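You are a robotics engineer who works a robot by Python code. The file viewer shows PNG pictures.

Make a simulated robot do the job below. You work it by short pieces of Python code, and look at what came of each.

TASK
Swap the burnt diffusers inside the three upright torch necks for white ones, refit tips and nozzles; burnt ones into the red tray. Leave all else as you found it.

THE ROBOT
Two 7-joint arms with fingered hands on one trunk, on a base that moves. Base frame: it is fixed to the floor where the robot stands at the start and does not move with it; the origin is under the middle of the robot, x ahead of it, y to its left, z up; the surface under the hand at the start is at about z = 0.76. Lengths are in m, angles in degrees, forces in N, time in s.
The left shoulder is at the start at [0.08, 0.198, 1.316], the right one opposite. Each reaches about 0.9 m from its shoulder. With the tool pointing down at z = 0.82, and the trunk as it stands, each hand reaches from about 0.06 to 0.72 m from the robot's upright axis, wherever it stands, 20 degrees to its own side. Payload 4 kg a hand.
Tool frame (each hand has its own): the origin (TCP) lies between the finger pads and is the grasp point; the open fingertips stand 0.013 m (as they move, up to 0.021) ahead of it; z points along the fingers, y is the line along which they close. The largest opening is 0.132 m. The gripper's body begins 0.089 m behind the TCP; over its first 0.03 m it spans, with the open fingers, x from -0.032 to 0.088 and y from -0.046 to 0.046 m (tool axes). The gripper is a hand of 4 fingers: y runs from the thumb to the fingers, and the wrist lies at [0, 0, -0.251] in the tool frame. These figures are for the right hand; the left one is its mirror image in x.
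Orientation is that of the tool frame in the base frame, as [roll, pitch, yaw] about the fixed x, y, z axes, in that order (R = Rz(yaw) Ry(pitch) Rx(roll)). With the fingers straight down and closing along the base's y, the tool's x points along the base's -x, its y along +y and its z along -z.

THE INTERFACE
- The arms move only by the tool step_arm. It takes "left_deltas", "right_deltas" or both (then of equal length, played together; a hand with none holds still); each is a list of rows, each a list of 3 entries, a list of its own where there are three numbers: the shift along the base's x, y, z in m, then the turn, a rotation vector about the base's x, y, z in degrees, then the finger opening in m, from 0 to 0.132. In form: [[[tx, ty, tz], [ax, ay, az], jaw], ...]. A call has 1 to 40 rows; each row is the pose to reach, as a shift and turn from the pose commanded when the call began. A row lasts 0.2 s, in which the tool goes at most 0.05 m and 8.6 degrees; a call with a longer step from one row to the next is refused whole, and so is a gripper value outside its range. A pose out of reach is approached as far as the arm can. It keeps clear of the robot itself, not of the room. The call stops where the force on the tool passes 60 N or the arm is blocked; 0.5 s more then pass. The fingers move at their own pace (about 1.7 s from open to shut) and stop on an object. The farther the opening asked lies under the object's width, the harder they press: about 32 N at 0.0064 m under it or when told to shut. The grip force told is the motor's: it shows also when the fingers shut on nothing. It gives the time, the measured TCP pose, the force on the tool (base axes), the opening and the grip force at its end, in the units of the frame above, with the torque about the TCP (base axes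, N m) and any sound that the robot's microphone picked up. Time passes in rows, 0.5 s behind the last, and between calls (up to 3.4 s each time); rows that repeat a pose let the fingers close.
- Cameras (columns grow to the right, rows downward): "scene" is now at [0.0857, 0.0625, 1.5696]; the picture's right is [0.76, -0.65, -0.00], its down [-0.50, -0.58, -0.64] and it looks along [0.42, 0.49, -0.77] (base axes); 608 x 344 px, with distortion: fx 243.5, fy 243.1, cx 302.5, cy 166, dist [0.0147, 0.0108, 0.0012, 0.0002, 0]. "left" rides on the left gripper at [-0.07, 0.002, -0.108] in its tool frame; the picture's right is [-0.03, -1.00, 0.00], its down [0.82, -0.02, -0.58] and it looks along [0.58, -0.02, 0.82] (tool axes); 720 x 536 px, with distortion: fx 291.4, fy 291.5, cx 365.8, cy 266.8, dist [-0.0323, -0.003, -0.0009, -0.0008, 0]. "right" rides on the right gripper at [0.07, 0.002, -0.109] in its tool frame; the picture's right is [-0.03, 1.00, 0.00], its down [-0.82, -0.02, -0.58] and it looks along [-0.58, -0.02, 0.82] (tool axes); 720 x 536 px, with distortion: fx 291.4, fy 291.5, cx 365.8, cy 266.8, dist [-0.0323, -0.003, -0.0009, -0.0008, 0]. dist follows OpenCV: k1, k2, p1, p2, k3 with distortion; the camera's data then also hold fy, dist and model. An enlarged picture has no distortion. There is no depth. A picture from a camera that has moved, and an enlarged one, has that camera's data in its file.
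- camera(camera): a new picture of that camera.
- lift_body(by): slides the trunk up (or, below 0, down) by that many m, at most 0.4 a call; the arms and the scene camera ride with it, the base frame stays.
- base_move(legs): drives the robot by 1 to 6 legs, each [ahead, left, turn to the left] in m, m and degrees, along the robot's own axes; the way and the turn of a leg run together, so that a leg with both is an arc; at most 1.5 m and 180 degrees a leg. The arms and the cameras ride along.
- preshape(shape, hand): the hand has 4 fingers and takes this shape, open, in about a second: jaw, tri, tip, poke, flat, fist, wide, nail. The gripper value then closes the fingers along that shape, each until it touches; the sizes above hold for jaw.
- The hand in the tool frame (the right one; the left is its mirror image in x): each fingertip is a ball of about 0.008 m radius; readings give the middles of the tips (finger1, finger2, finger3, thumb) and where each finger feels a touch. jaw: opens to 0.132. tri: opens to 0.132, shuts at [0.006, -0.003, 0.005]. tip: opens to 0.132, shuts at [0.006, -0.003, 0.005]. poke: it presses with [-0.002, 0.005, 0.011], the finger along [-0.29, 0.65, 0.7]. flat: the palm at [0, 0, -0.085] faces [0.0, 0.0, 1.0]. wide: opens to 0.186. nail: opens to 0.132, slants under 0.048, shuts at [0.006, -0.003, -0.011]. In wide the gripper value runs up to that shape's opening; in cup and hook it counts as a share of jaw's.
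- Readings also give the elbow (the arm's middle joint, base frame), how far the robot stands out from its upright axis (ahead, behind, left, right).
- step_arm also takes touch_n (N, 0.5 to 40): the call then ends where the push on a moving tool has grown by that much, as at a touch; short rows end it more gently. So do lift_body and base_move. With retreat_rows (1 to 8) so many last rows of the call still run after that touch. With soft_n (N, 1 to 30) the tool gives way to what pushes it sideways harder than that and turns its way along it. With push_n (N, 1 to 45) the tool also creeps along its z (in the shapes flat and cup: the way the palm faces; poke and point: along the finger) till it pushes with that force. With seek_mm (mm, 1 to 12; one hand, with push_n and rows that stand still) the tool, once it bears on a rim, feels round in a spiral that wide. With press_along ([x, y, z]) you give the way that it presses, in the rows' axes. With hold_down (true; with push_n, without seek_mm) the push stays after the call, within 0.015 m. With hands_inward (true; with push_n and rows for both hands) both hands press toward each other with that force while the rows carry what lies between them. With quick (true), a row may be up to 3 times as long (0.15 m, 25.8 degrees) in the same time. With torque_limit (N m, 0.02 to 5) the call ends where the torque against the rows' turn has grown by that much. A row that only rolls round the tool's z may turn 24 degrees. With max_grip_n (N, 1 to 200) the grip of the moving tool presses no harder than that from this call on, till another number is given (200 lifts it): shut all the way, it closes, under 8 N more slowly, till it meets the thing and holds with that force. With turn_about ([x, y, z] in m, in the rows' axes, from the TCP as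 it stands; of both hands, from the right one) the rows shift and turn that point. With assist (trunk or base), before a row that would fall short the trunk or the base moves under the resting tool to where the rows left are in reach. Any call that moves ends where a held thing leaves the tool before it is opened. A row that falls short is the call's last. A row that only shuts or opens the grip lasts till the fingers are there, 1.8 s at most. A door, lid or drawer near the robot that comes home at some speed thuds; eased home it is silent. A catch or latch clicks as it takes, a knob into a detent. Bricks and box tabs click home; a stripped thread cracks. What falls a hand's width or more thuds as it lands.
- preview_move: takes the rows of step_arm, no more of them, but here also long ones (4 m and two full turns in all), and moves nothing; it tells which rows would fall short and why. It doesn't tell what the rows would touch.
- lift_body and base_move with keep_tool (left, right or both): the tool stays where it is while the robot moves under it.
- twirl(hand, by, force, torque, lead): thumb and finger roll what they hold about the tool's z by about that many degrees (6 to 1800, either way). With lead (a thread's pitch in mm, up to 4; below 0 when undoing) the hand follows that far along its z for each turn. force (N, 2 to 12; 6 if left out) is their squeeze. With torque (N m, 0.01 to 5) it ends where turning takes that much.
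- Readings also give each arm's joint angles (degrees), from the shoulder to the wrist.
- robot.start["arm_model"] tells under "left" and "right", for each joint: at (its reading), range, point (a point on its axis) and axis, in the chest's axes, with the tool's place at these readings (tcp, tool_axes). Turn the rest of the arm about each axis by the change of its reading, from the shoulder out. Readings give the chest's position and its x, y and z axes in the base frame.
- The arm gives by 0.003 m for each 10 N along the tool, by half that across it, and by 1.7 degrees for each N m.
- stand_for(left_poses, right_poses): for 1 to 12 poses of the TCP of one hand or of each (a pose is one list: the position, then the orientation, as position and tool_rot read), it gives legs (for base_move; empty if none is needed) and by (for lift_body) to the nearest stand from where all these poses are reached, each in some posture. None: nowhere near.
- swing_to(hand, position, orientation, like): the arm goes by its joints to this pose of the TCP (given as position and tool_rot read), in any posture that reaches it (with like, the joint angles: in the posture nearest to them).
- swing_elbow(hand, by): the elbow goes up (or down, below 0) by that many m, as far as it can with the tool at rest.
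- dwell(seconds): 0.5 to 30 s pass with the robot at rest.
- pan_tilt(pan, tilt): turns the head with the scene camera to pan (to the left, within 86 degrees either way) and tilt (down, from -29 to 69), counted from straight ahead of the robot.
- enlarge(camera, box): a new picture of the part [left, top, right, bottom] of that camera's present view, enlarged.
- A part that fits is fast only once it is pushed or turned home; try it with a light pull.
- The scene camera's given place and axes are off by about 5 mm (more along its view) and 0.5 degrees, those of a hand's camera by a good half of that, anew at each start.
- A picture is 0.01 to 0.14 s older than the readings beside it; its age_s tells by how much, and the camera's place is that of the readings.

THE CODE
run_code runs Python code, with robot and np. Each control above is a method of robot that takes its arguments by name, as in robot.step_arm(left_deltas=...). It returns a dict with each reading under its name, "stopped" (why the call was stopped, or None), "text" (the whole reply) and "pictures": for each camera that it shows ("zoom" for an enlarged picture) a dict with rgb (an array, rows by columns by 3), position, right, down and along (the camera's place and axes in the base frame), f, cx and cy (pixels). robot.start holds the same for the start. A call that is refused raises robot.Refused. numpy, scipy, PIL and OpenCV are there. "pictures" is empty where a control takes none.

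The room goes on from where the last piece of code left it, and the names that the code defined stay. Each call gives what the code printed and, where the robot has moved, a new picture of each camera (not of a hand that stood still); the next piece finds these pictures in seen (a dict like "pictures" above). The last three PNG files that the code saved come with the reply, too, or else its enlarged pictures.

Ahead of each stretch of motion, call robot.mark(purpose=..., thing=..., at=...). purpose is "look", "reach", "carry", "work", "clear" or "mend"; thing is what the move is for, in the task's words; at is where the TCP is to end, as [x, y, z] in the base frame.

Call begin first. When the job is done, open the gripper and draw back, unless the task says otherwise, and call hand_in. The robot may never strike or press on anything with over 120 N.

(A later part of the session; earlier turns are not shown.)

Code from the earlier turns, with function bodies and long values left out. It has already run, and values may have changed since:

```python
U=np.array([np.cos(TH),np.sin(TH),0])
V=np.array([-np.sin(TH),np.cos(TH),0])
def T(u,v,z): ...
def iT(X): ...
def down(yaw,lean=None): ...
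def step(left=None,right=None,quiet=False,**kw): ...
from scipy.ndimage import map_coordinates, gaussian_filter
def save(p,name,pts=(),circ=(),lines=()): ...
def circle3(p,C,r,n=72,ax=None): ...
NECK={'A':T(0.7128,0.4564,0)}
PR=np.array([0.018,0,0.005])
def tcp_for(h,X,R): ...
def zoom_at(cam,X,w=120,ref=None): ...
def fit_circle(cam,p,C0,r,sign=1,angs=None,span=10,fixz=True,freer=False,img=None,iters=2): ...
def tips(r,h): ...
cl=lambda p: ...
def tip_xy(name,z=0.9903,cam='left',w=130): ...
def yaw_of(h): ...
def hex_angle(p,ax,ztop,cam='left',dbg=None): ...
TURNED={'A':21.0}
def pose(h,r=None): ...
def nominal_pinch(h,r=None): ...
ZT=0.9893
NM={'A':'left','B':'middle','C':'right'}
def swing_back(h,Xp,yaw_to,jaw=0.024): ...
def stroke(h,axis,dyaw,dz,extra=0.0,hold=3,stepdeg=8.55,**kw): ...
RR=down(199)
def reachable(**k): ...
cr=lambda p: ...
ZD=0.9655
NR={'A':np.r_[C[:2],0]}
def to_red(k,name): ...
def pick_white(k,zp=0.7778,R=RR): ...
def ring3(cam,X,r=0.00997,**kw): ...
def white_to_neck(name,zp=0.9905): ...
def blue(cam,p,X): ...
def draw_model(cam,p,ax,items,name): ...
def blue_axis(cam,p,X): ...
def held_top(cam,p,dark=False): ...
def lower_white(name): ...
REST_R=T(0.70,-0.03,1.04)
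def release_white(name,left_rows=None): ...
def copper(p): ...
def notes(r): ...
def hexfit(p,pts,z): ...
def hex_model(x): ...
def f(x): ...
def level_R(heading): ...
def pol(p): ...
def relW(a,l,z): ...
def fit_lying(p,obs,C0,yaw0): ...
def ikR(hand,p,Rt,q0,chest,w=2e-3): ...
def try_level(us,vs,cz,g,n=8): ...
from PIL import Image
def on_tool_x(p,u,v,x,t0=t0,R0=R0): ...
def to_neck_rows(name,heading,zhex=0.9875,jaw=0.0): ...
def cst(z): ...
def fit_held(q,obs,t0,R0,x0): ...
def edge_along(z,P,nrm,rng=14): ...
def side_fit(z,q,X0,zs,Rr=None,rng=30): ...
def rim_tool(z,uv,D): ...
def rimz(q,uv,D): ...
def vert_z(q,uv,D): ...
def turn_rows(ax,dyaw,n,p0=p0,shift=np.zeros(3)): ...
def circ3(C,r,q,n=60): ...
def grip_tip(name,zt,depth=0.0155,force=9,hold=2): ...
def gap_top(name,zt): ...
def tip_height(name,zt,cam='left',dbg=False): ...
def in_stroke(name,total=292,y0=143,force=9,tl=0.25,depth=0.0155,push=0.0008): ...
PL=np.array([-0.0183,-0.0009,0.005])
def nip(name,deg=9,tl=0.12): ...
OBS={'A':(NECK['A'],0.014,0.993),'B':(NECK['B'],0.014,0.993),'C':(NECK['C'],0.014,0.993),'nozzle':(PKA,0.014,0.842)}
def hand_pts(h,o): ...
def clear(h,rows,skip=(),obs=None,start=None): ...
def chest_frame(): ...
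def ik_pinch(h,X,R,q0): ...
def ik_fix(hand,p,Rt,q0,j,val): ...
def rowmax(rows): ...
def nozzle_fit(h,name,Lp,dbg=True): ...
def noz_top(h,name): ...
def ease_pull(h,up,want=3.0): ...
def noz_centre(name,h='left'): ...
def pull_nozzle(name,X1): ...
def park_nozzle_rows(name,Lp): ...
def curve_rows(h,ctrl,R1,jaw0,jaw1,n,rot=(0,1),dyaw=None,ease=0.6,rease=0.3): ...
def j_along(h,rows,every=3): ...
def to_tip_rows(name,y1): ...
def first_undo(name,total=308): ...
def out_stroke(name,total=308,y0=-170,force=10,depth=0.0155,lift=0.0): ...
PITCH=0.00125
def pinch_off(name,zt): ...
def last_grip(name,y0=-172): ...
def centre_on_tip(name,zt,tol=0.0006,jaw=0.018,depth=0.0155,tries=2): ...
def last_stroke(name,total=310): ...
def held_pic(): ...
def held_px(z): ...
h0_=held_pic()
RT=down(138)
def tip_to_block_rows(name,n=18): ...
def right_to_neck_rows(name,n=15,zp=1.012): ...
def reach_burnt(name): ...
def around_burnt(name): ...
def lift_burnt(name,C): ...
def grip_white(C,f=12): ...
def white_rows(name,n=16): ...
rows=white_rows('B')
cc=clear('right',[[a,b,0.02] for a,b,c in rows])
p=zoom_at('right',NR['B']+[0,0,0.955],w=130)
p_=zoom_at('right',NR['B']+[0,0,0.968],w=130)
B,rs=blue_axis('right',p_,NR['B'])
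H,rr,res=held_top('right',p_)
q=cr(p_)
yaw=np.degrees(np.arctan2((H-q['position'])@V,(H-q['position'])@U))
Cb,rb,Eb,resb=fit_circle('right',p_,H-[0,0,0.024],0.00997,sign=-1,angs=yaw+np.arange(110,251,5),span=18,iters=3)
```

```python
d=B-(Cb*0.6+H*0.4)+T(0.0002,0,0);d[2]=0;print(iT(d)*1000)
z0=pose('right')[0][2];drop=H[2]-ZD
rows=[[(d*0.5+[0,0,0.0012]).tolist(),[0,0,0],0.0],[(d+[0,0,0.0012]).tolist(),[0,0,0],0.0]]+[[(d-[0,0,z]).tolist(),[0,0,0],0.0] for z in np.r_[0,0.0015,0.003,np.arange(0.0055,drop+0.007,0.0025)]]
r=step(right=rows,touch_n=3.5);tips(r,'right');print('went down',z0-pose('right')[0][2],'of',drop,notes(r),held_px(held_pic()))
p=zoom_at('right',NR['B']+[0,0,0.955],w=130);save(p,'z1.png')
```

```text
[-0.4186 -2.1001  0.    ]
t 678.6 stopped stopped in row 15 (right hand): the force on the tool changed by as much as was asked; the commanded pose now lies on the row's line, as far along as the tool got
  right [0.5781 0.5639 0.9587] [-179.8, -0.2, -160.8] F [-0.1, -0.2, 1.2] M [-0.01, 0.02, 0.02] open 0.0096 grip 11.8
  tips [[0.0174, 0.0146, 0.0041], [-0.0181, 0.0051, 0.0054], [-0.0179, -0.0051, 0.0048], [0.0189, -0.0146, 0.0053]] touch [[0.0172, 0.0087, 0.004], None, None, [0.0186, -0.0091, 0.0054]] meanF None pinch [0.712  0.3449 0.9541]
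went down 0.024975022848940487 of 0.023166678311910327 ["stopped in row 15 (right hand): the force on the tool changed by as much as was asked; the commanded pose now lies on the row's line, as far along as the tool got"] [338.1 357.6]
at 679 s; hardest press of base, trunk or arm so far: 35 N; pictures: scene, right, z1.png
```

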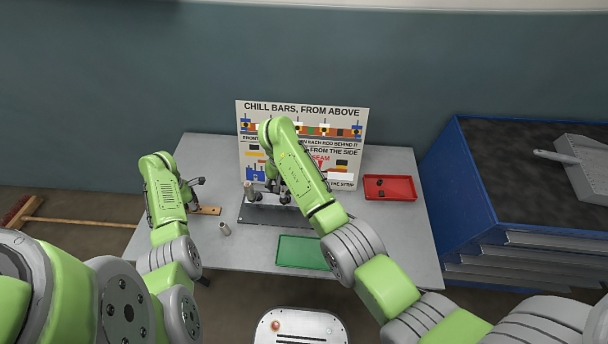

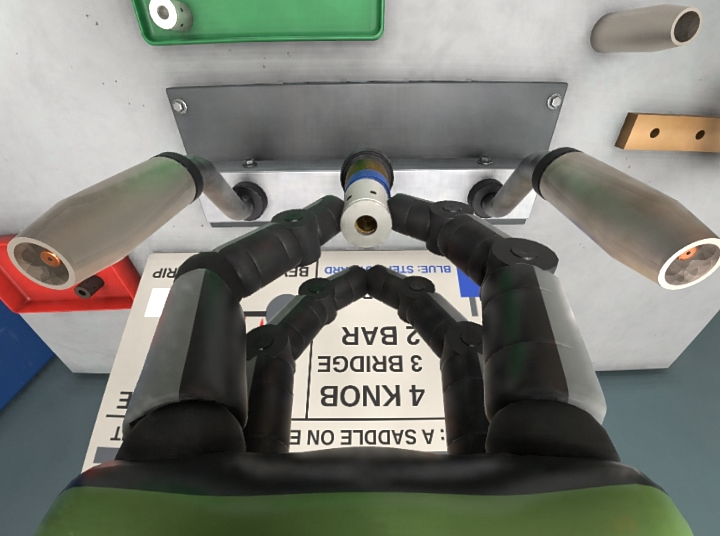

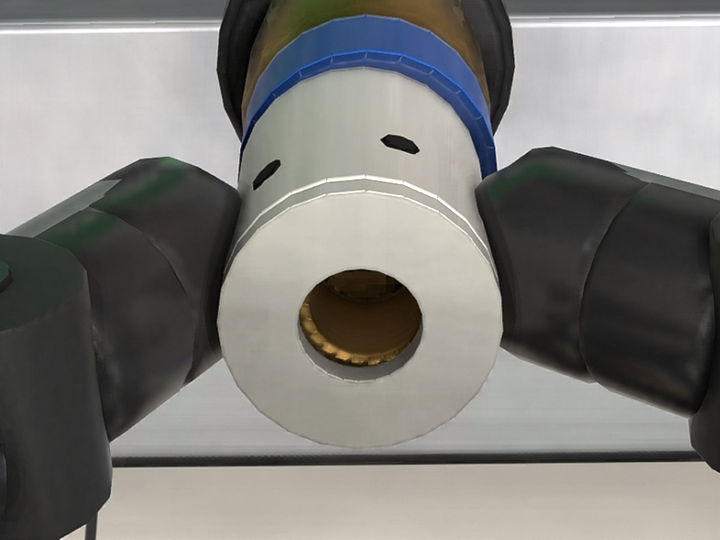

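```python
pp=release_white('B');save(pp,'z1.png')
def right_away_rows(name,n=14):
    P0=nominal_pinch('right');E=REST_R+RR.apply(PR)
    return curve_rows('right',[P0+[0,0,0.07],P0+[0,0,0.11],P0+T(0,-0.08,0.11),E],RR,0.034,0.036,n,ease=0.8)
def tip_back_rows(name,n=17):
    P0=nominal_pinch('left');N=NECK[name]
    return curve_rows('left',[P0+[0,0,0.12],T(0.71,0.66,1.07),NECK['A']+[0,0,1.07],N+[0,0,1.06],N+[0,0,0.990]],RT,0,0,n,ease=0.85)
rr_=right_away_rows('B');rl=[[[0,0,0],[0,0,0],0.0]]*2+tip_back_rows('B')
p0,R0=pose('left');St=np.array([p0+rw[0]+R0.apply(PL)-[0,0,0.0145] for rw in rl])
sa=min(max(np.linalg.norm(b[:2]-NECK['A'][:2])-0.021,b[2]-0.994) for b in St)
def hands_gap(rl,rr_):
    n=max(len(rl),len(rr_));rl=rl+rl[-1:]*(n-len(rl));rr_=rr_+rr_[-1:]*(n-len(rr_));a=pose('left')[0];b=pose('right')[0]
    return min(np.linalg.norm((a+x[0]-b-y[0])[:2]) for x,y in zip(rl,rr_))
c1,c2=clear('left',rl),clear('right',rr_);print(sa,hands_gap(rl,rr_),rowmax(rl),c1,rowmax(rr_),c2)
robot.mark(purpose='carry',thing='tip of the middle torch neck',at=tcp_for('left',NECK['B']+[0,0,0.978],RT).tolist())
if sa>0.012 and hands_gap(rl,rr_)>0.24 and min(v[0] for v in list(c1.values())+list(c2.values()))>0.004 and reachable(left_deltas=rl,right_deltas=rr_):
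    r=step(left=rl+rl[-1:]*2,right=rr_);tips(r,'left');print(r['left_joint angles'])
    h3_=held_pic();print(held_px(h3_));save(h3_,'z2.png')
```

```text
t 680.3 stopped None
  right [0.578  0.5638 0.9585] [-179.8, -0.2, -160.8] F [0.5, -0.2, 1.3] M [-0.01, -0.01, -0.03] open 0.0359 grip 0.1
white top [0.7142 0.3432 0.9645] 0.03235356330766499
0.03773062450524289 0.3469846215560651 (np.float64(0.0418), np.float64(0.02)) {'A': (0.0383, 14), 'B': (0.0167, 18), 'C': (0.0752, 18), 'nozzle': (0.0792, 0), 'placard': (0.0636, 18)} (np.float64(0.0441), np.float64(0.02)) {'A': (0.0407, 0), 'B': (0.0034, 0), 'C': (0.0354, 0), 'nozzle': (0.217, 0), 'placard': (0.0855, 0)}
at 680 s; hardest press of base, trunk or arm so far: 35 N; pictures: scene, right, ring.png, z1.png
```

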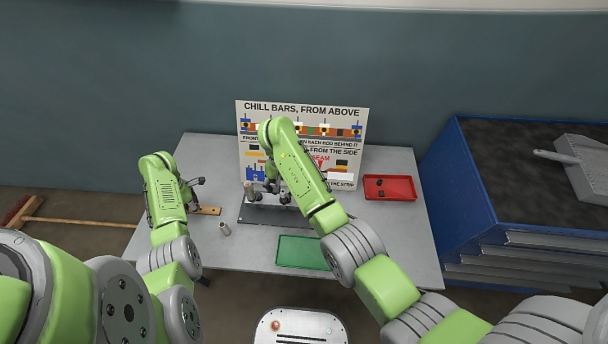

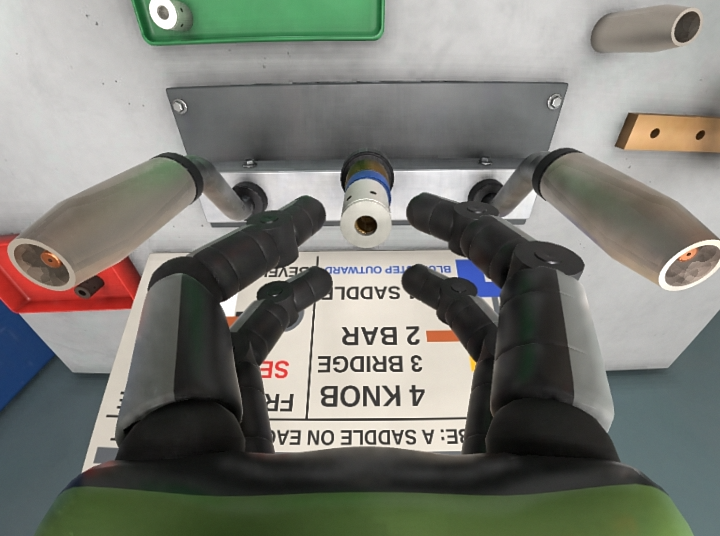

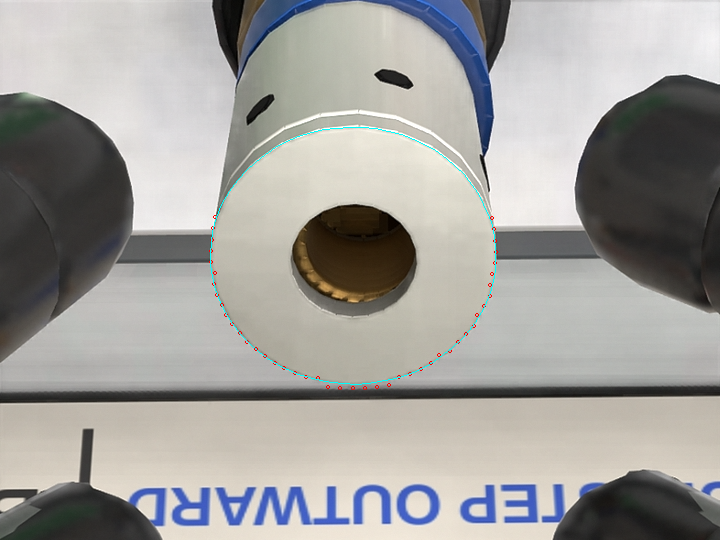

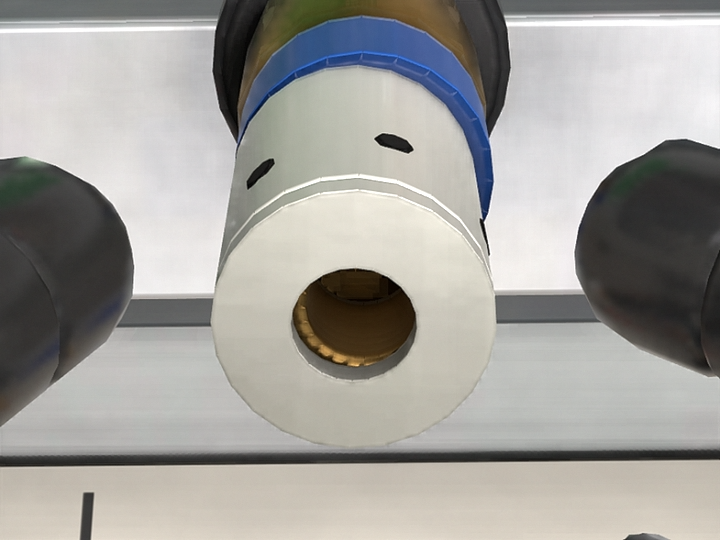

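```python
if reachable(left_deltas=rl,right_deltas=rr_):
    r=step(left=rl+rl[-1:]*2,right=rr_);tips(r,'left');print(r['left_joint angles'])
    h3_=held_pic();print(held_px(h3_));save(h3_,'z2.png')
    pw=zoom_at('left',NECK['B']+[0,0,0.968],w=130);save(pw,'z1.png',lines=[circle3(cl(pw),NECK['B']+[0,0,z],rr) for z,rr in ((ZD,0.01),(ZD,0.0044),(0.9315,0.0109))])
```

```text
Traceback (most recent call last):
  File "code204", line 1, in <module>
    if reachable(left_deltas=rl,right_deltas=rr_):
       ~~~~~~~~~^^^^^^^^^^^^^^^^^^^^^^^^^^^^^^^^^
  File "code61", line 3, in reachable
    pv=robot.preview_move(**k);ok='every row is in reach' in pv['text']
Refused: give rows for one hand, or as many for the one as for the other
at 680 s; hardest press of base, trunk or arm so far: 35 N; pictures: none, as the robot has not moved
```

```python
def pad(a,b):
    n=max(len(a),len(b));return a+a[-1:]*(n-len(a)),b+b[-1:]*(n-len(b))
rl,rr_=pad(rl,rr_)
if reachable(left_deltas=rl,right_deltas=rr_):
    r=step(left=rl+rl[-1:]*2,right=rr_);tips(r,'left');print(r['left_joint angles'])
    h3_=held_pic();print(held_px(h3_));save(h3_,'z2.png')
    pw=zoom_at('left',NECK['B']+[0,0,0.968],w=130);save(pw,'z1.png',lines=[circle3(cl(pw),NECK['B']+[0,0,z],rr) for z,rr in ((ZD,0.01),(ZD,0.0044),(0.9315,0.0109))])
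```

```text
t 685.8 stopped None
  left [0.5503 0.5718 0.9959] [179.7, -0.1, 138.0] F [-0.4, 0.9, 0.2] M [0.01, 0.02, -0.01] open 0.0073 grip 8.3
  right [0.6693 0.1986 1.0415] [179.7, 0.1, -160.8] F [0.7, -0.4, 0.8] M [-0.01, 0.01, 0.01] open 0.0373 grip 0.1
  tips [[-0.0177, 0.0114, 0.0045], [0.0178, 0.0062, 0.0045], [0.0176, -0.0056, 0.0038], [-0.0192, -0.0127, 0.0055]] touch [[-0.0183, 0.0061, 0.0047], None, None, [-0.0192, -0.0078, 0.0055]] meanF [-0.04, -0.04, -0.07] pinch [0.7149 0.3451 0.9909]
[-12.9, -11.8, 57.2, 71.8, 109.7, 159.5, 152.1]
[336.2 356.8]
at 686 s; hardest press of base, trunk or arm so far: 35 N; pictures: scene, right, left, z2.png, z1.png
```

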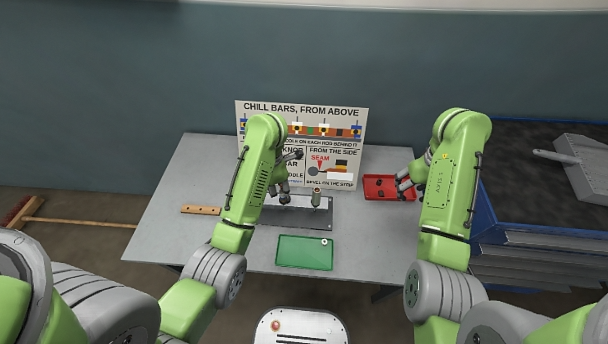

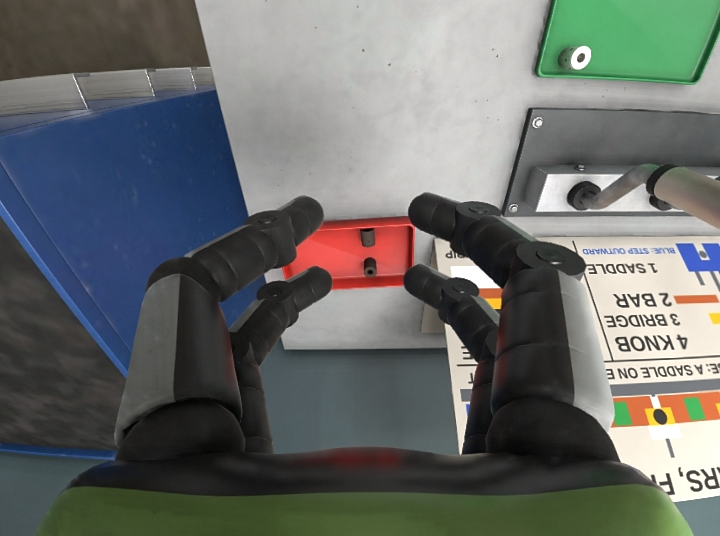

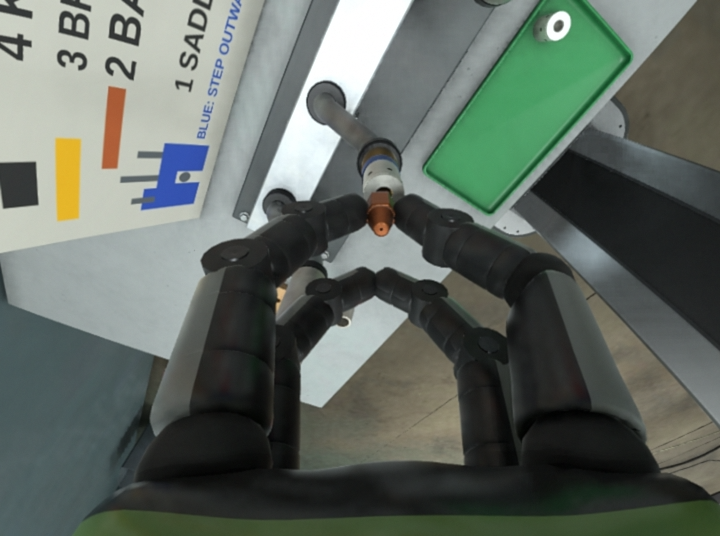

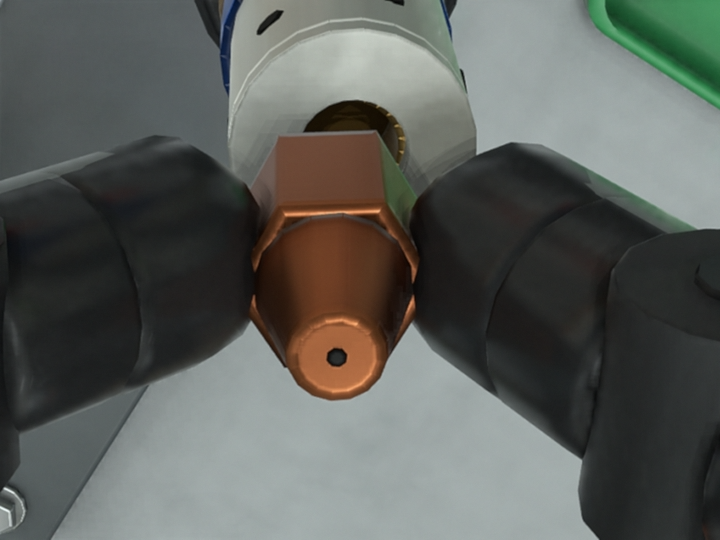

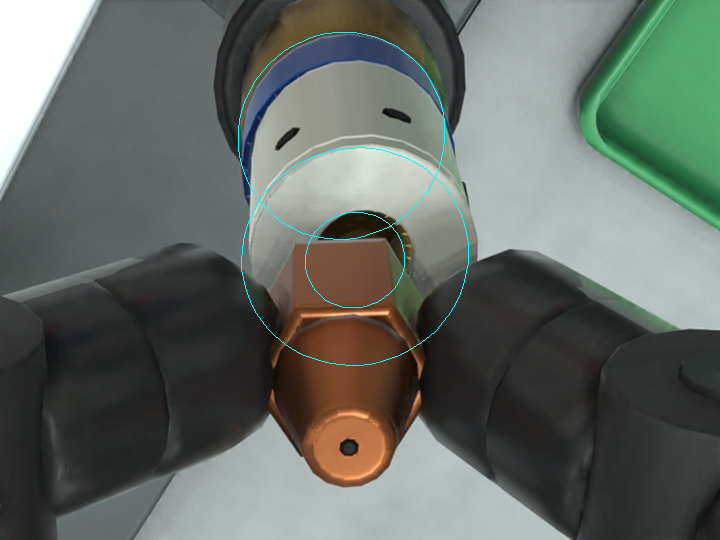

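```python
def neck_axis(name,dbg='z1.png'):
    """axis of the neck from the blue ring's lower edge, and of the white diffuser's top, as the left camera sees them now"""
    p=zoom_at('left',NECK[name]+[0,0,0.962],w=130);q=cl(p);N=NECK[name]
    yaw=np.degrees(np.arctan2((N-q['position'])@V,(N-q['position'])@U))
    im=np.asarray(p['rgb']).astype(float);g=gaussian_filter(np.clip(im[...,2]-im[...,0],-10,60),1.0)
    Cb,rb,Eb,resb=fit_circle('left',p,N+[0,0,0.9315],0.0109,sign=-1,angs=yaw+np.arange(108,253,4),span=22,img=g,iters=3)
    Cw,rw_,Ew,resw=fit_circle('left',p,N+[0,0,ZD],0.0044,sign=1,angs=yaw+np.arange(125,236,5),span=22,iters=3)
    save(p,dbg,pts=np.r_[Eb,Ew],lines=[circle3(q,Cb,rb),circle3(q,Cw,rw_),circle3(q,Cw,0.01)])
    print('  blue',iT(Cb),round(resb,2),'hole',iT(Cw),round(resw,2));return Cb,Cw
def stud_xy(ref_px=344.7,ref_axis=(-0.0182,-0.0011)):
    px=held_px(held_pic());t0,R0=pose('left')
    v=np.array([ref_axis[0],ref_axis[1]-(px[0]-ref_px)*0.063e-3,0.0195]);return t0+R0.apply(v),px
Cb,Cw=neck_axis('B');SE,px=stud_xy();print('stud',iT(SE),px)
```

```text
blue [0.7112 0.3456 0.9315] 0.02 hole [0.7112 0.3451 0.9655] 0.01
stud [0.7145 0.3454 0.9749] [336.3 356.8]
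at 686 s; hardest press of base, trunk or arm so far: 35 N; pictures: z1.png
```

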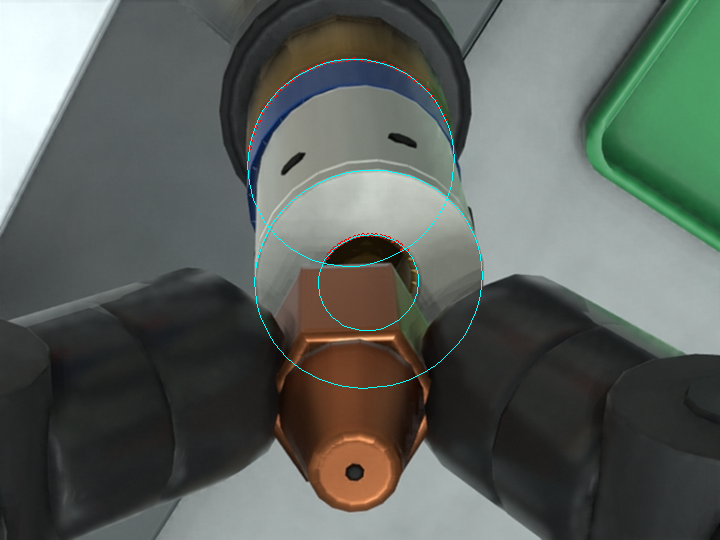

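```python
def insert_tip(name,Cb,Cw,SE,**k):
    d=(Cb+Cw)/2-SE;d[2]=-(SE[2]-ZD-0.003);print('shift',iT(d)*1000)
    r=step(left=[[(d*[a,a,b]).tolist(),[0,0,0],0.0] for a,b in ((0.6,0.3),(1,0.7),(1,1),(1,1))],quiet=True)
    Cb,Cw=neck_axis(name);SE,px=stud_xy(**k);print('  stud',iT(SE),px)
    return Cb,Cw,SE
Cb,Cw,SE=insert_tip('B',Cb,Cw,SE)
```

```text
shift [-3.2927  0.0047 -6.4133]
  blue [0.7113 0.3461 0.9315] 0.03 hole [0.7113 0.3456 0.9655] 0.01
  stud [0.7108 0.3459 0.9687] [332.9 356.2]
at 687 s; hardest press of base, trunk or arm so far: 35 N; pictures: scene, left, z1.png
```

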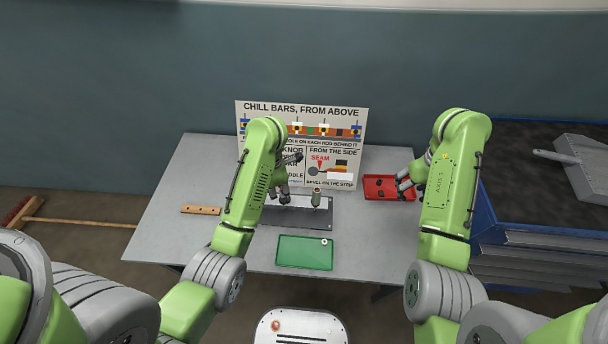

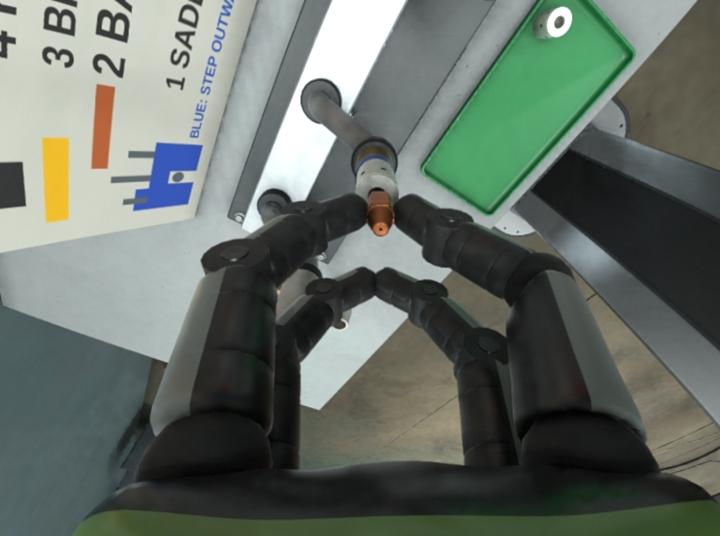

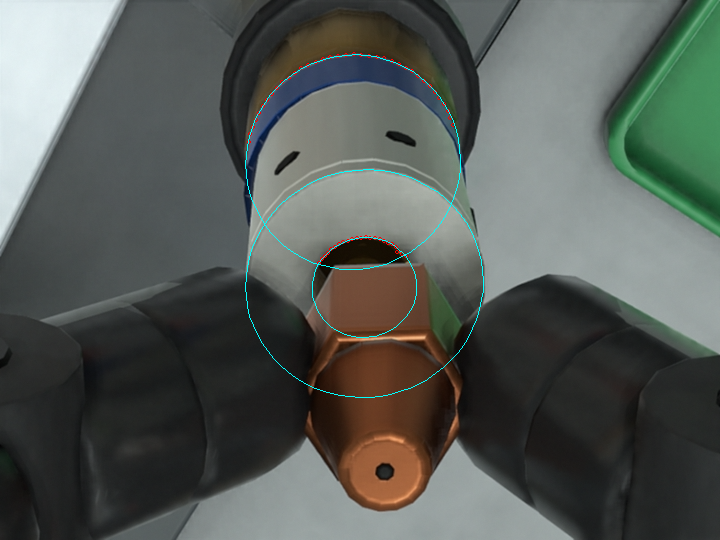

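```python
def seat_stud(name,Cb,Cw,SE,**k):
    d=(Cb+Cw)/2-SE;d[2]=0
    r=step(left=[[(d+[0,0,-0.0009*i]).tolist(),[0,0,0],0.0] for i in range(1,12)],touch_n=2.2);tips(r,'left')
    SE2,px=stud_xy(**k);print('  stud',iT(SE2),px,'height',tip_height(name,0.9945),notes(r))
    return r
r=seat_stud('B',Cb,Cw,SE)
h4_=held_pic();S=Image.new('RGB',(1440,540));S.paste(Image.fromarray(h0_['rgb']),(0,0));S.paste(Image.fromarray(h4_['rgb']),(720,0));S.save('z2.png')
```

```text
t 688.7 stopped stopped in row 6 (left hand): the force on the tool changed by as much as was asked; the commanded pose now lies on the row's line, as far along as the tool got
  left [0.5469 0.5711 0.9857] [179.7, -0.1, 138.0] F [-0.9, 0.4, -0.3] M [0.02, -0.01, 0.03] open 0.0072 grip 8.1
  tips [[-0.0182, 0.0123, 0.0053], [0.0178, 0.0062, 0.0045], [0.0176, -0.0056, 0.0038], [-0.0192, -0.0127, 0.0055]] touch [[-0.018, 0.0051, 0.0061], None, None, [-0.0186, -0.0081, 0.0054]] meanF None pinch [0.7119 0.3455 0.9803]
  stud [0.7106 0.3465 0.9657] [338.  355.8] height 0.9943229071355401 ["stopped in row 6 (left hand): the force on the tool changed by as much as was asked; the commanded pose now lies on the row's line, as far along as the tool got"]
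at 689 s; hardest press of base, trunk or arm so far: 35 N; pictures: scene, left, z2.png
```

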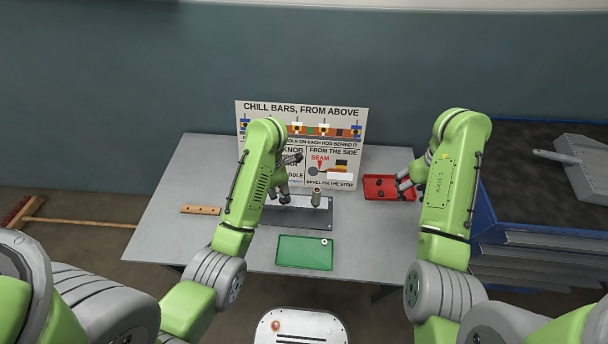

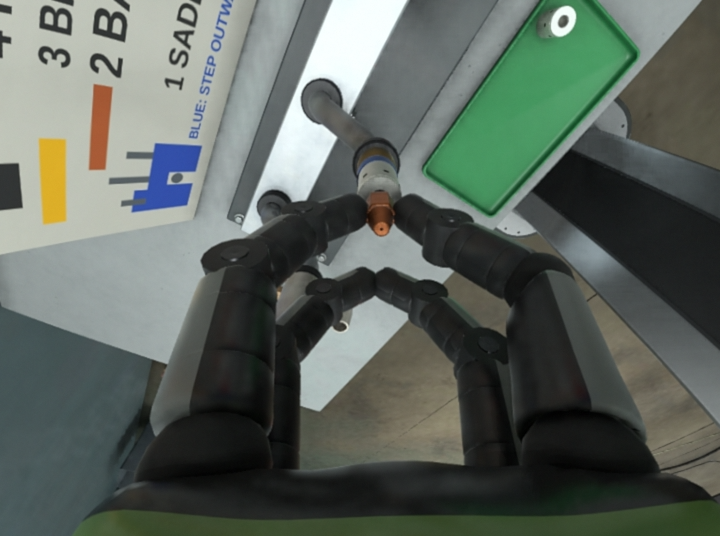

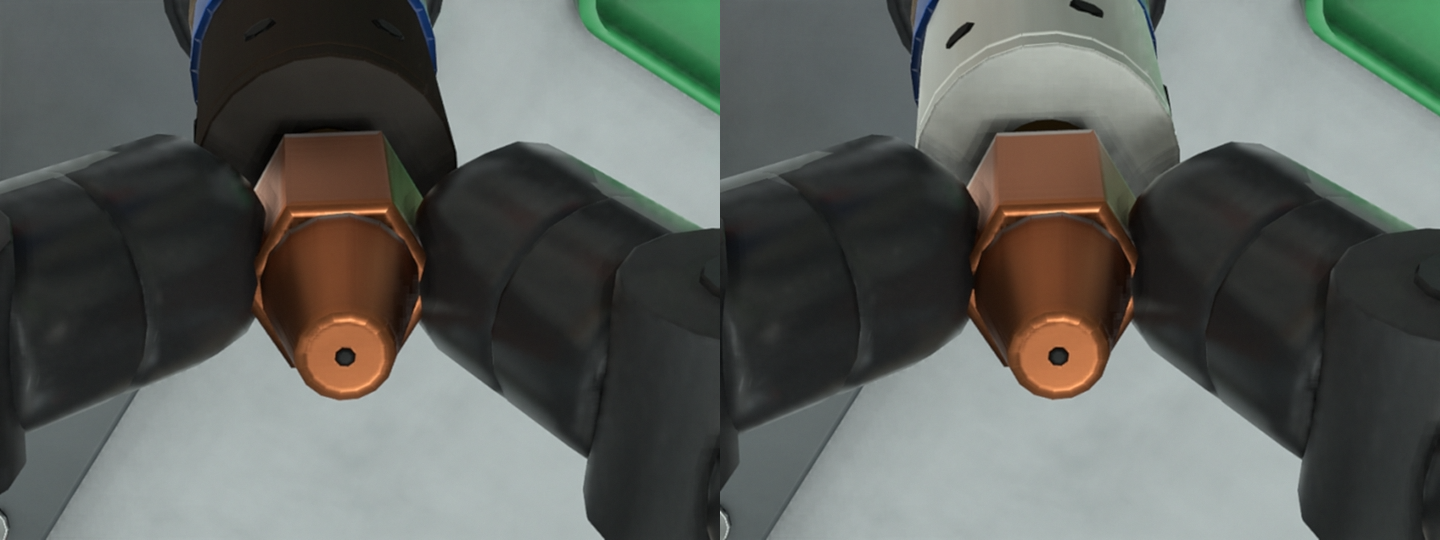

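```python
def first_in(name,total=306):
    robot.mark(purpose='work',thing='tip of the '+NM[name]+' torch neck',at=tcp_for('left',NECK[name]+[0,0,0.978],down(yaw_of('left')-total)).tolist())
    Cb,Cw=neck_axis(name);SE,px=stud_xy(**REF);ax=(Cb+SE)/2
    X0,p0_,uv0=tip_xy(name,z=0.9945);h0=hex_angle(p0_,X0,0.9945)
    r=stroke('left',SE,-total,-PITCH*total/360-0.0012,hold=2,torque_limit=0.2)
    TURNED[name]=1455-total
    X1,p,uv=tip_xy(name,z=0.9935);h1=hex_angle(p,X1,0.9935)
    print('slip (mod 60)',round(((h1-h0+total)+30)%60-30,1),'height',round(tip_height(name,0.9935),4),notes(r))
    S=Image.new('RGB',(1440,540));S.paste(Image.fromarray(p0_['rgb']),(0,0));S.paste(Image.fromarray(p['rgb']),(720,0));S.save('z2.png');return r
REF={}
r=first_in('B')
```

```text
blue [0.7105 0.3464 0.9315] 0.02 hole [0.7104 0.346  0.9655] 0.02
t 696.6 stopped None
  left [0.5417 0.5556 0.984 ] [179.7, 0.0, -168.2] F [-0.4, 1.0, 0.3] M [0.02, 0.02, 0.05] open 0.008 grip 8.1
  tips [[-0.0176, 0.0115, 0.0046], [0.0178, 0.0062, 0.0045], [0.0176, -0.0056, 0.0038], [-0.0179, -0.0132, 0.0039]] touch [[-0.0191, 0.007, 0.0046], None, None, [-0.0178, -0.0068, 0.0034]] meanF [0.15, 1.4, 1.39] pinch [0.7106 0.3459 0.9797]
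  Mpinch [0.009  0.0459 0.0251] [-15.4, -27.1, 86.8, 45.3, 130.9, 132.7, -130.4]
slip (mod 60) 1.0 height 0.9939 []
at 697 s; hardest press of base, trunk or arm so far: 35 N; pictures: scene, left, z1.png, z2.png
```

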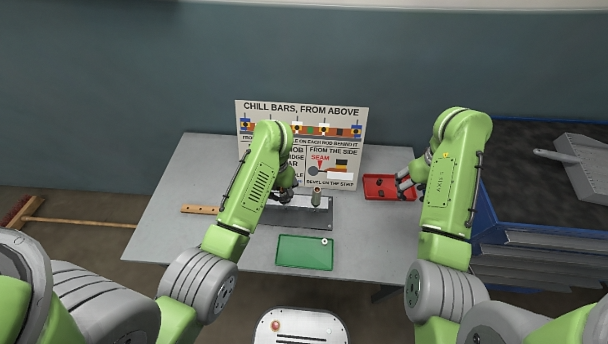

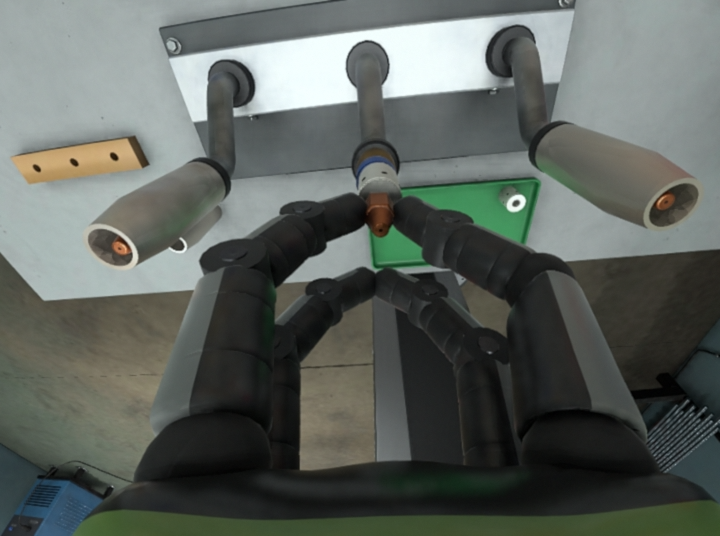

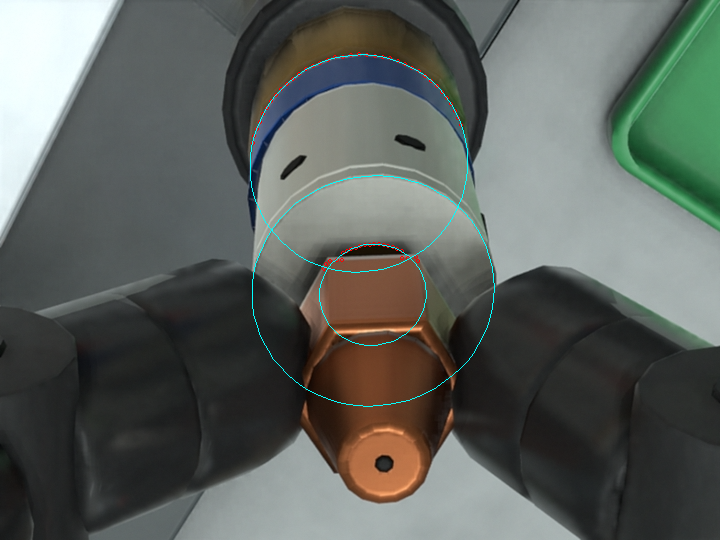

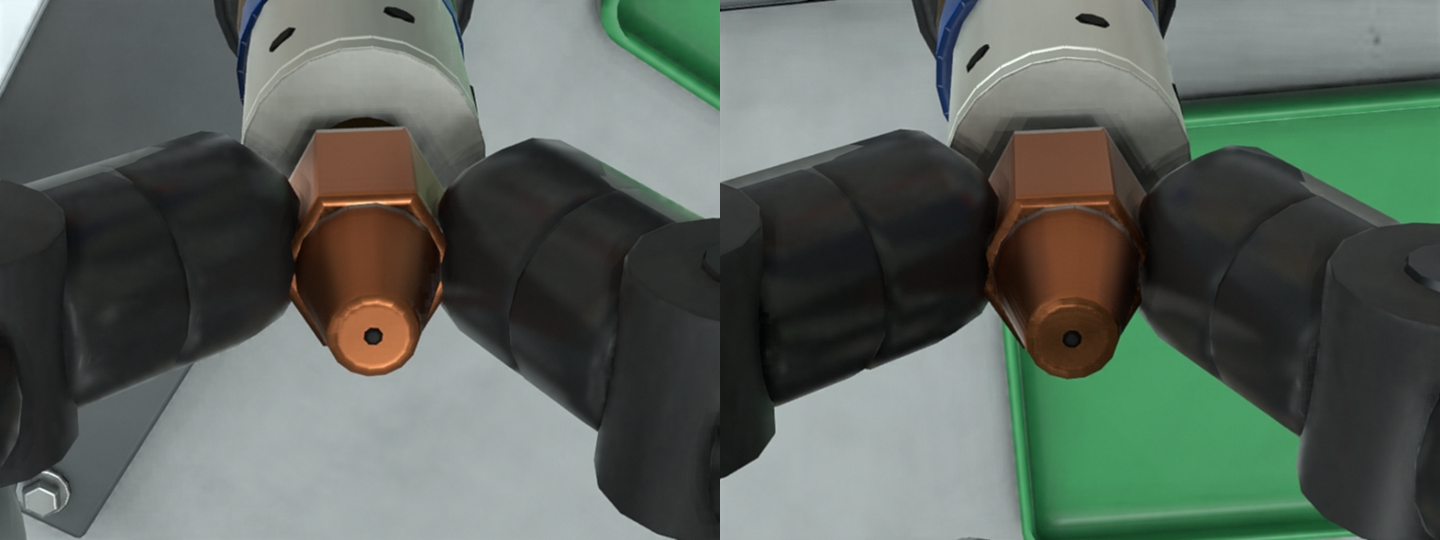

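```python
def in_stroke(name,total=306,y0=138,force=9,tl=0.25,depth=0.0155,push=0.0005):
    zt=ZT+PITCH*max(TURNED[name],0)/360
    robot.mark(purpose='work',thing='tip of the '+NM[name]+' torch neck',at=tcp_for('left',NECK[name]+[0,0,zt-depth],down(y0-total)).tolist())
    r=swing_back('left',NECK[name]+[0,0,zt-depth+0.0003],y0);assert r['stopped'] is None
    grip_tip(name,zt,depth,force,hold=2 if force<20 else 3);ya=yaw_of('left')
    X0,p0_,uv0=tip_xy(name,z=zt);h0=hex_angle(p0_,X0,zt);H0=tip_height(name,zt)
    r=stroke('left',X0,-total,-PITCH*total/360-push,hold=2,torque_limit=tl)
    done=ya-yaw_of('left');done+=360*(done<-5);TURNED[name]-=done
    zt=ZT+PITCH*max(TURNED[name],0)/360
    X1,p,uv=tip_xy(name,z=zt);h1=hex_angle(p,X1,zt)
    print('turned',round(done),'left',round(TURNED[name]),'slip (mod 60)',round(((h1-h0+done)+30)%60-30,1),'height',round(H0,4),round(tip_height(name,zt),4),notes(r))
    S=Image.new('RGB',(1440,540));S.paste(Image.fromarray(p0_['rgb']),(0,0));S.paste(Image.fromarray(p['rgb']),(720,0));S.save('z2.png')
    return r
r=in_stroke('B')
```

```text
t 705.5 stopped None
  left [0.5493 0.5701 0.9824] [-180.0, -0.1, 138.1] F [-0.5, 0.3, -0.4] M [-0.01, 0.01, 0.02] open 0.0251 grip 0.1
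  shift [-0.3256  1.2436  0.7964]
t 707.6 stopped None
  left [0.5486 0.571  0.9837] [180.0, -0.1, 137.9] F [0.4, -1.3, 0.1] M [-0.03, 0.01, -0.02] open 0.0071 grip 4.5
  tips [[-0.0185, 0.0127, 0.005], [0.0181, 0.007, 0.0063], [0.0172, -0.007, 0.0064], [-0.0183, -0.0152, 0.0053]] touch [[-0.0192, 0.006, 0.0051], None, None, [-0.0182, -0.0074, 0.0045]] meanF [-0.07, 0.1, 0.25] pinch [0.7124 0.3446 0.9785]
  tip [0.7103 0.3462 0.9933] pinch [0.7106 0.3462 0.9777]
t 715.9 stopped None
  left [0.5424 0.5547 0.9824] [180.0, -0.3, -167.9] F [0.0, 0.1, 0.7] M [0.0, 0.01, 0.01] open 0.007 grip 8.9
  tips [[-0.0181, 0.0118, 0.0048], [0.0173, 0.0056, 0.0052], [0.018, -0.006, 0.0055], [-0.0194, -0.0133, 0.0041]] touch [[-0.0192, 0.0062, 0.0047], None, None, [-0.0185, -0.0076, 0.0043]] meanF [0.9, 1.33, 0.04] pinch [0.7119 0.3449 0.9779]
  Mpinch [-0.0069  0.0153 -0.0114] [-15.1, -27.5, 88.3, 42.8, 132.6, 130.7, -129.0]
turned 306 left 843 slip (mod 60) 3.4 height 0.9928 0.9924 []
at 716 s; hardest press of base, trunk or arm so far: 35 N; pictures: scene, z2.png
```

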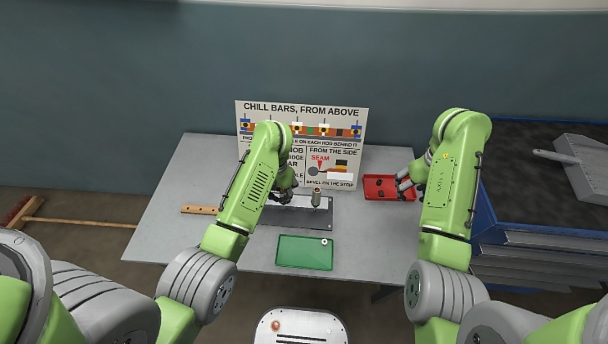

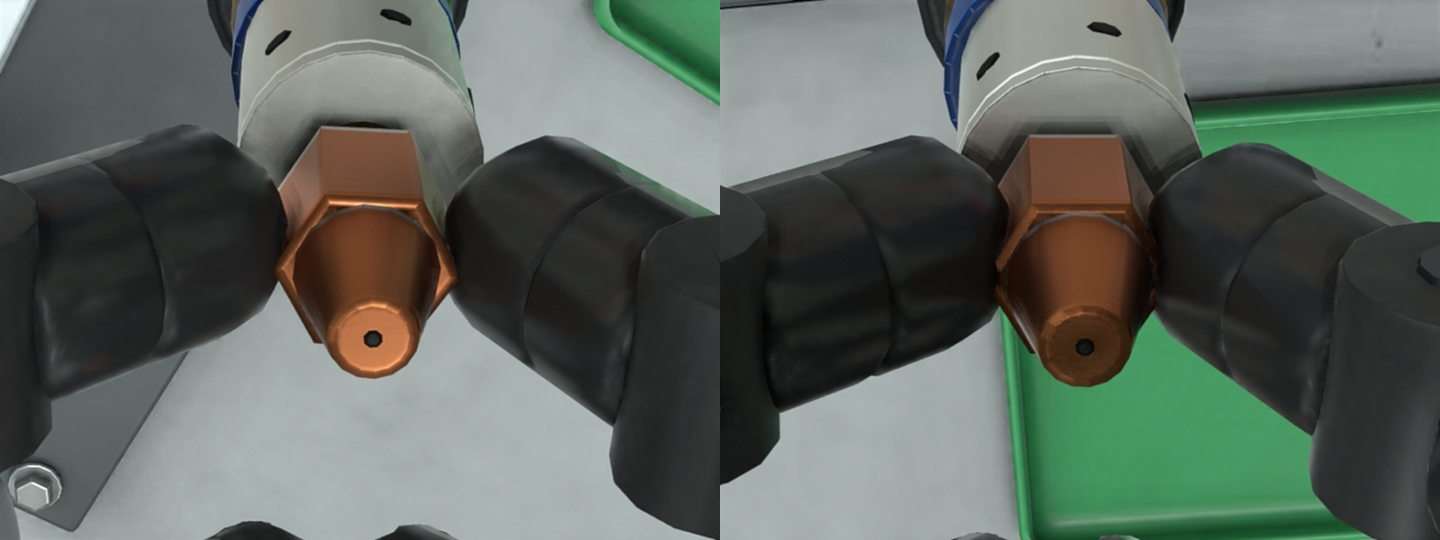

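```python
r=in_stroke('B',force=10,push=0.0003)
if r['stopped'] is None: r=in_stroke('B',force=14,tl=0.16,push=0.0003,depth=0.015)
```

```text
t 725.2 stopped None
  left [0.5502 0.5722 0.9813] [-179.8, -0.1, 137.9] F [-0.4, 0.2, 0.6] M [0.0, 0.02, -0.01] open 0.023 grip 0.0
  shift [-2.9769  0.1243 -0.137 ]
t 726.6 stopped None
  left [0.547  0.5695 0.9809] [-179.8, -0.1, 137.9] F [-0.3, 0.3, 0.4] M [0.02, 0.02, -0.01] open 0.0128 grip 9.5
  tips [[-0.0183, 0.013, 0.0042], [0.018, 0.0054, 0.0016], [0.0183, -0.0066, 0.002], [-0.0193, -0.0119, 0.0037]] touch [[-0.0194, 0.0072, 0.0047], None, None, [-0.018, -0.0071, 0.0042]] meanF [-0.04, -0.03, 0.17] pinch [0.7122 0.3442 0.9769]
  tip [0.7092 0.3463 0.9922] pinch [0.7085 0.346  0.9769]
t 734.9 stopped None
  left [0.5437 0.5562 0.9813] [179.8, -0.1, -168.0] F [1.8, -0.8, 2.1] M [0.01, -0.05, 0.01] open 0.0126 grip 10.0
  tips [[-0.0181, 0.0114, 0.0039], [0.018, 0.0054, 0.0016], [0.0183, -0.0066, 0.002], [-0.0177, -0.0129, 0.0042]] touch [[-0.019, 0.007, 0.0039], None, None, [-0.018, -0.0068, 0.0036]] meanF [0.82, -0.76, 1.25] pinch [0.7128 0.346  0.9772]
  Mpinch [ 0.0102 -0.0233  0.0261] [-15.2, -27.6, 87.5, 43.5, 132.9, 129.8, -128.5]
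turned 306 left 537 slip (mod 60) 0.4 height 0.9923 0.9912 []
t 743.6 stopped None
  left [0.549  0.5724 0.9817] [-179.9, -0.1, 138.0] F [-0.1, -0.2, -0.2] M [0.0, -0.01, 0.01] open 0.0244 grip 0.0
  shift [-1.4607 -0.3837  0.7116]
t 745.1 stopped None
  left [0.5495 0.5707 0.9825] [-179.9, -0.1, 137.9] F [1.2, -0.4, -0.4] M [-0.01, -0.02, 0.01] open 0.0143 grip 14.3
  tips [[-0.0178, 0.0113, 0.0038], [0.0176, 0.0047, 0.001], [0.0183, -0.0056, 0.0015], [-0.0179, -0.0128, 0.0041]] touch [[-0.0177, 0.0058, 0.004], None, None, [-0.0176, -0.0077, 0.0044]] meanF [0.8, -0.31, -0.09] pinch [0.7133 0.3447 0.9785]
  tip [0.71   0.3455 0.9912] pinch [0.7101 0.3452 0.9764]
t 753.4 stopped None
  left [0.5445 0.5561 0.9818] [-179.9, 0.2, -167.7] F [0.5, 0.3, 1.2] M [-0.01, -0.05, 0.02] open 0.0128 grip 14.1
  tips [[-0.0178, 0.0113, 0.0038], [0.0176, 0.0047, 0.001], [0.0183, -0.0056, 0.0015], [-0.0179, -0.0128, 0.0041]] touch [[-0.018, 0.0056, 0.0045], None, None, [-0.0183, -0.0083, 0.0044]] meanF [0.67, 0.75, 1.92] pinch [0.7135 0.3457 0.9779]
  Mpinch [-0.0195 -0.012   0.0085] [-15.1, -26.9, 85.1, 45.4, 133.2, 129.8, -128.1]
turned 305 left 232 slip (mod 60) 4.3 height 0.9906 0.9907 []
at 753 s; hardest press of base, trunk or arm so far: 35 N; pictures: scene, left, z2.png
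```

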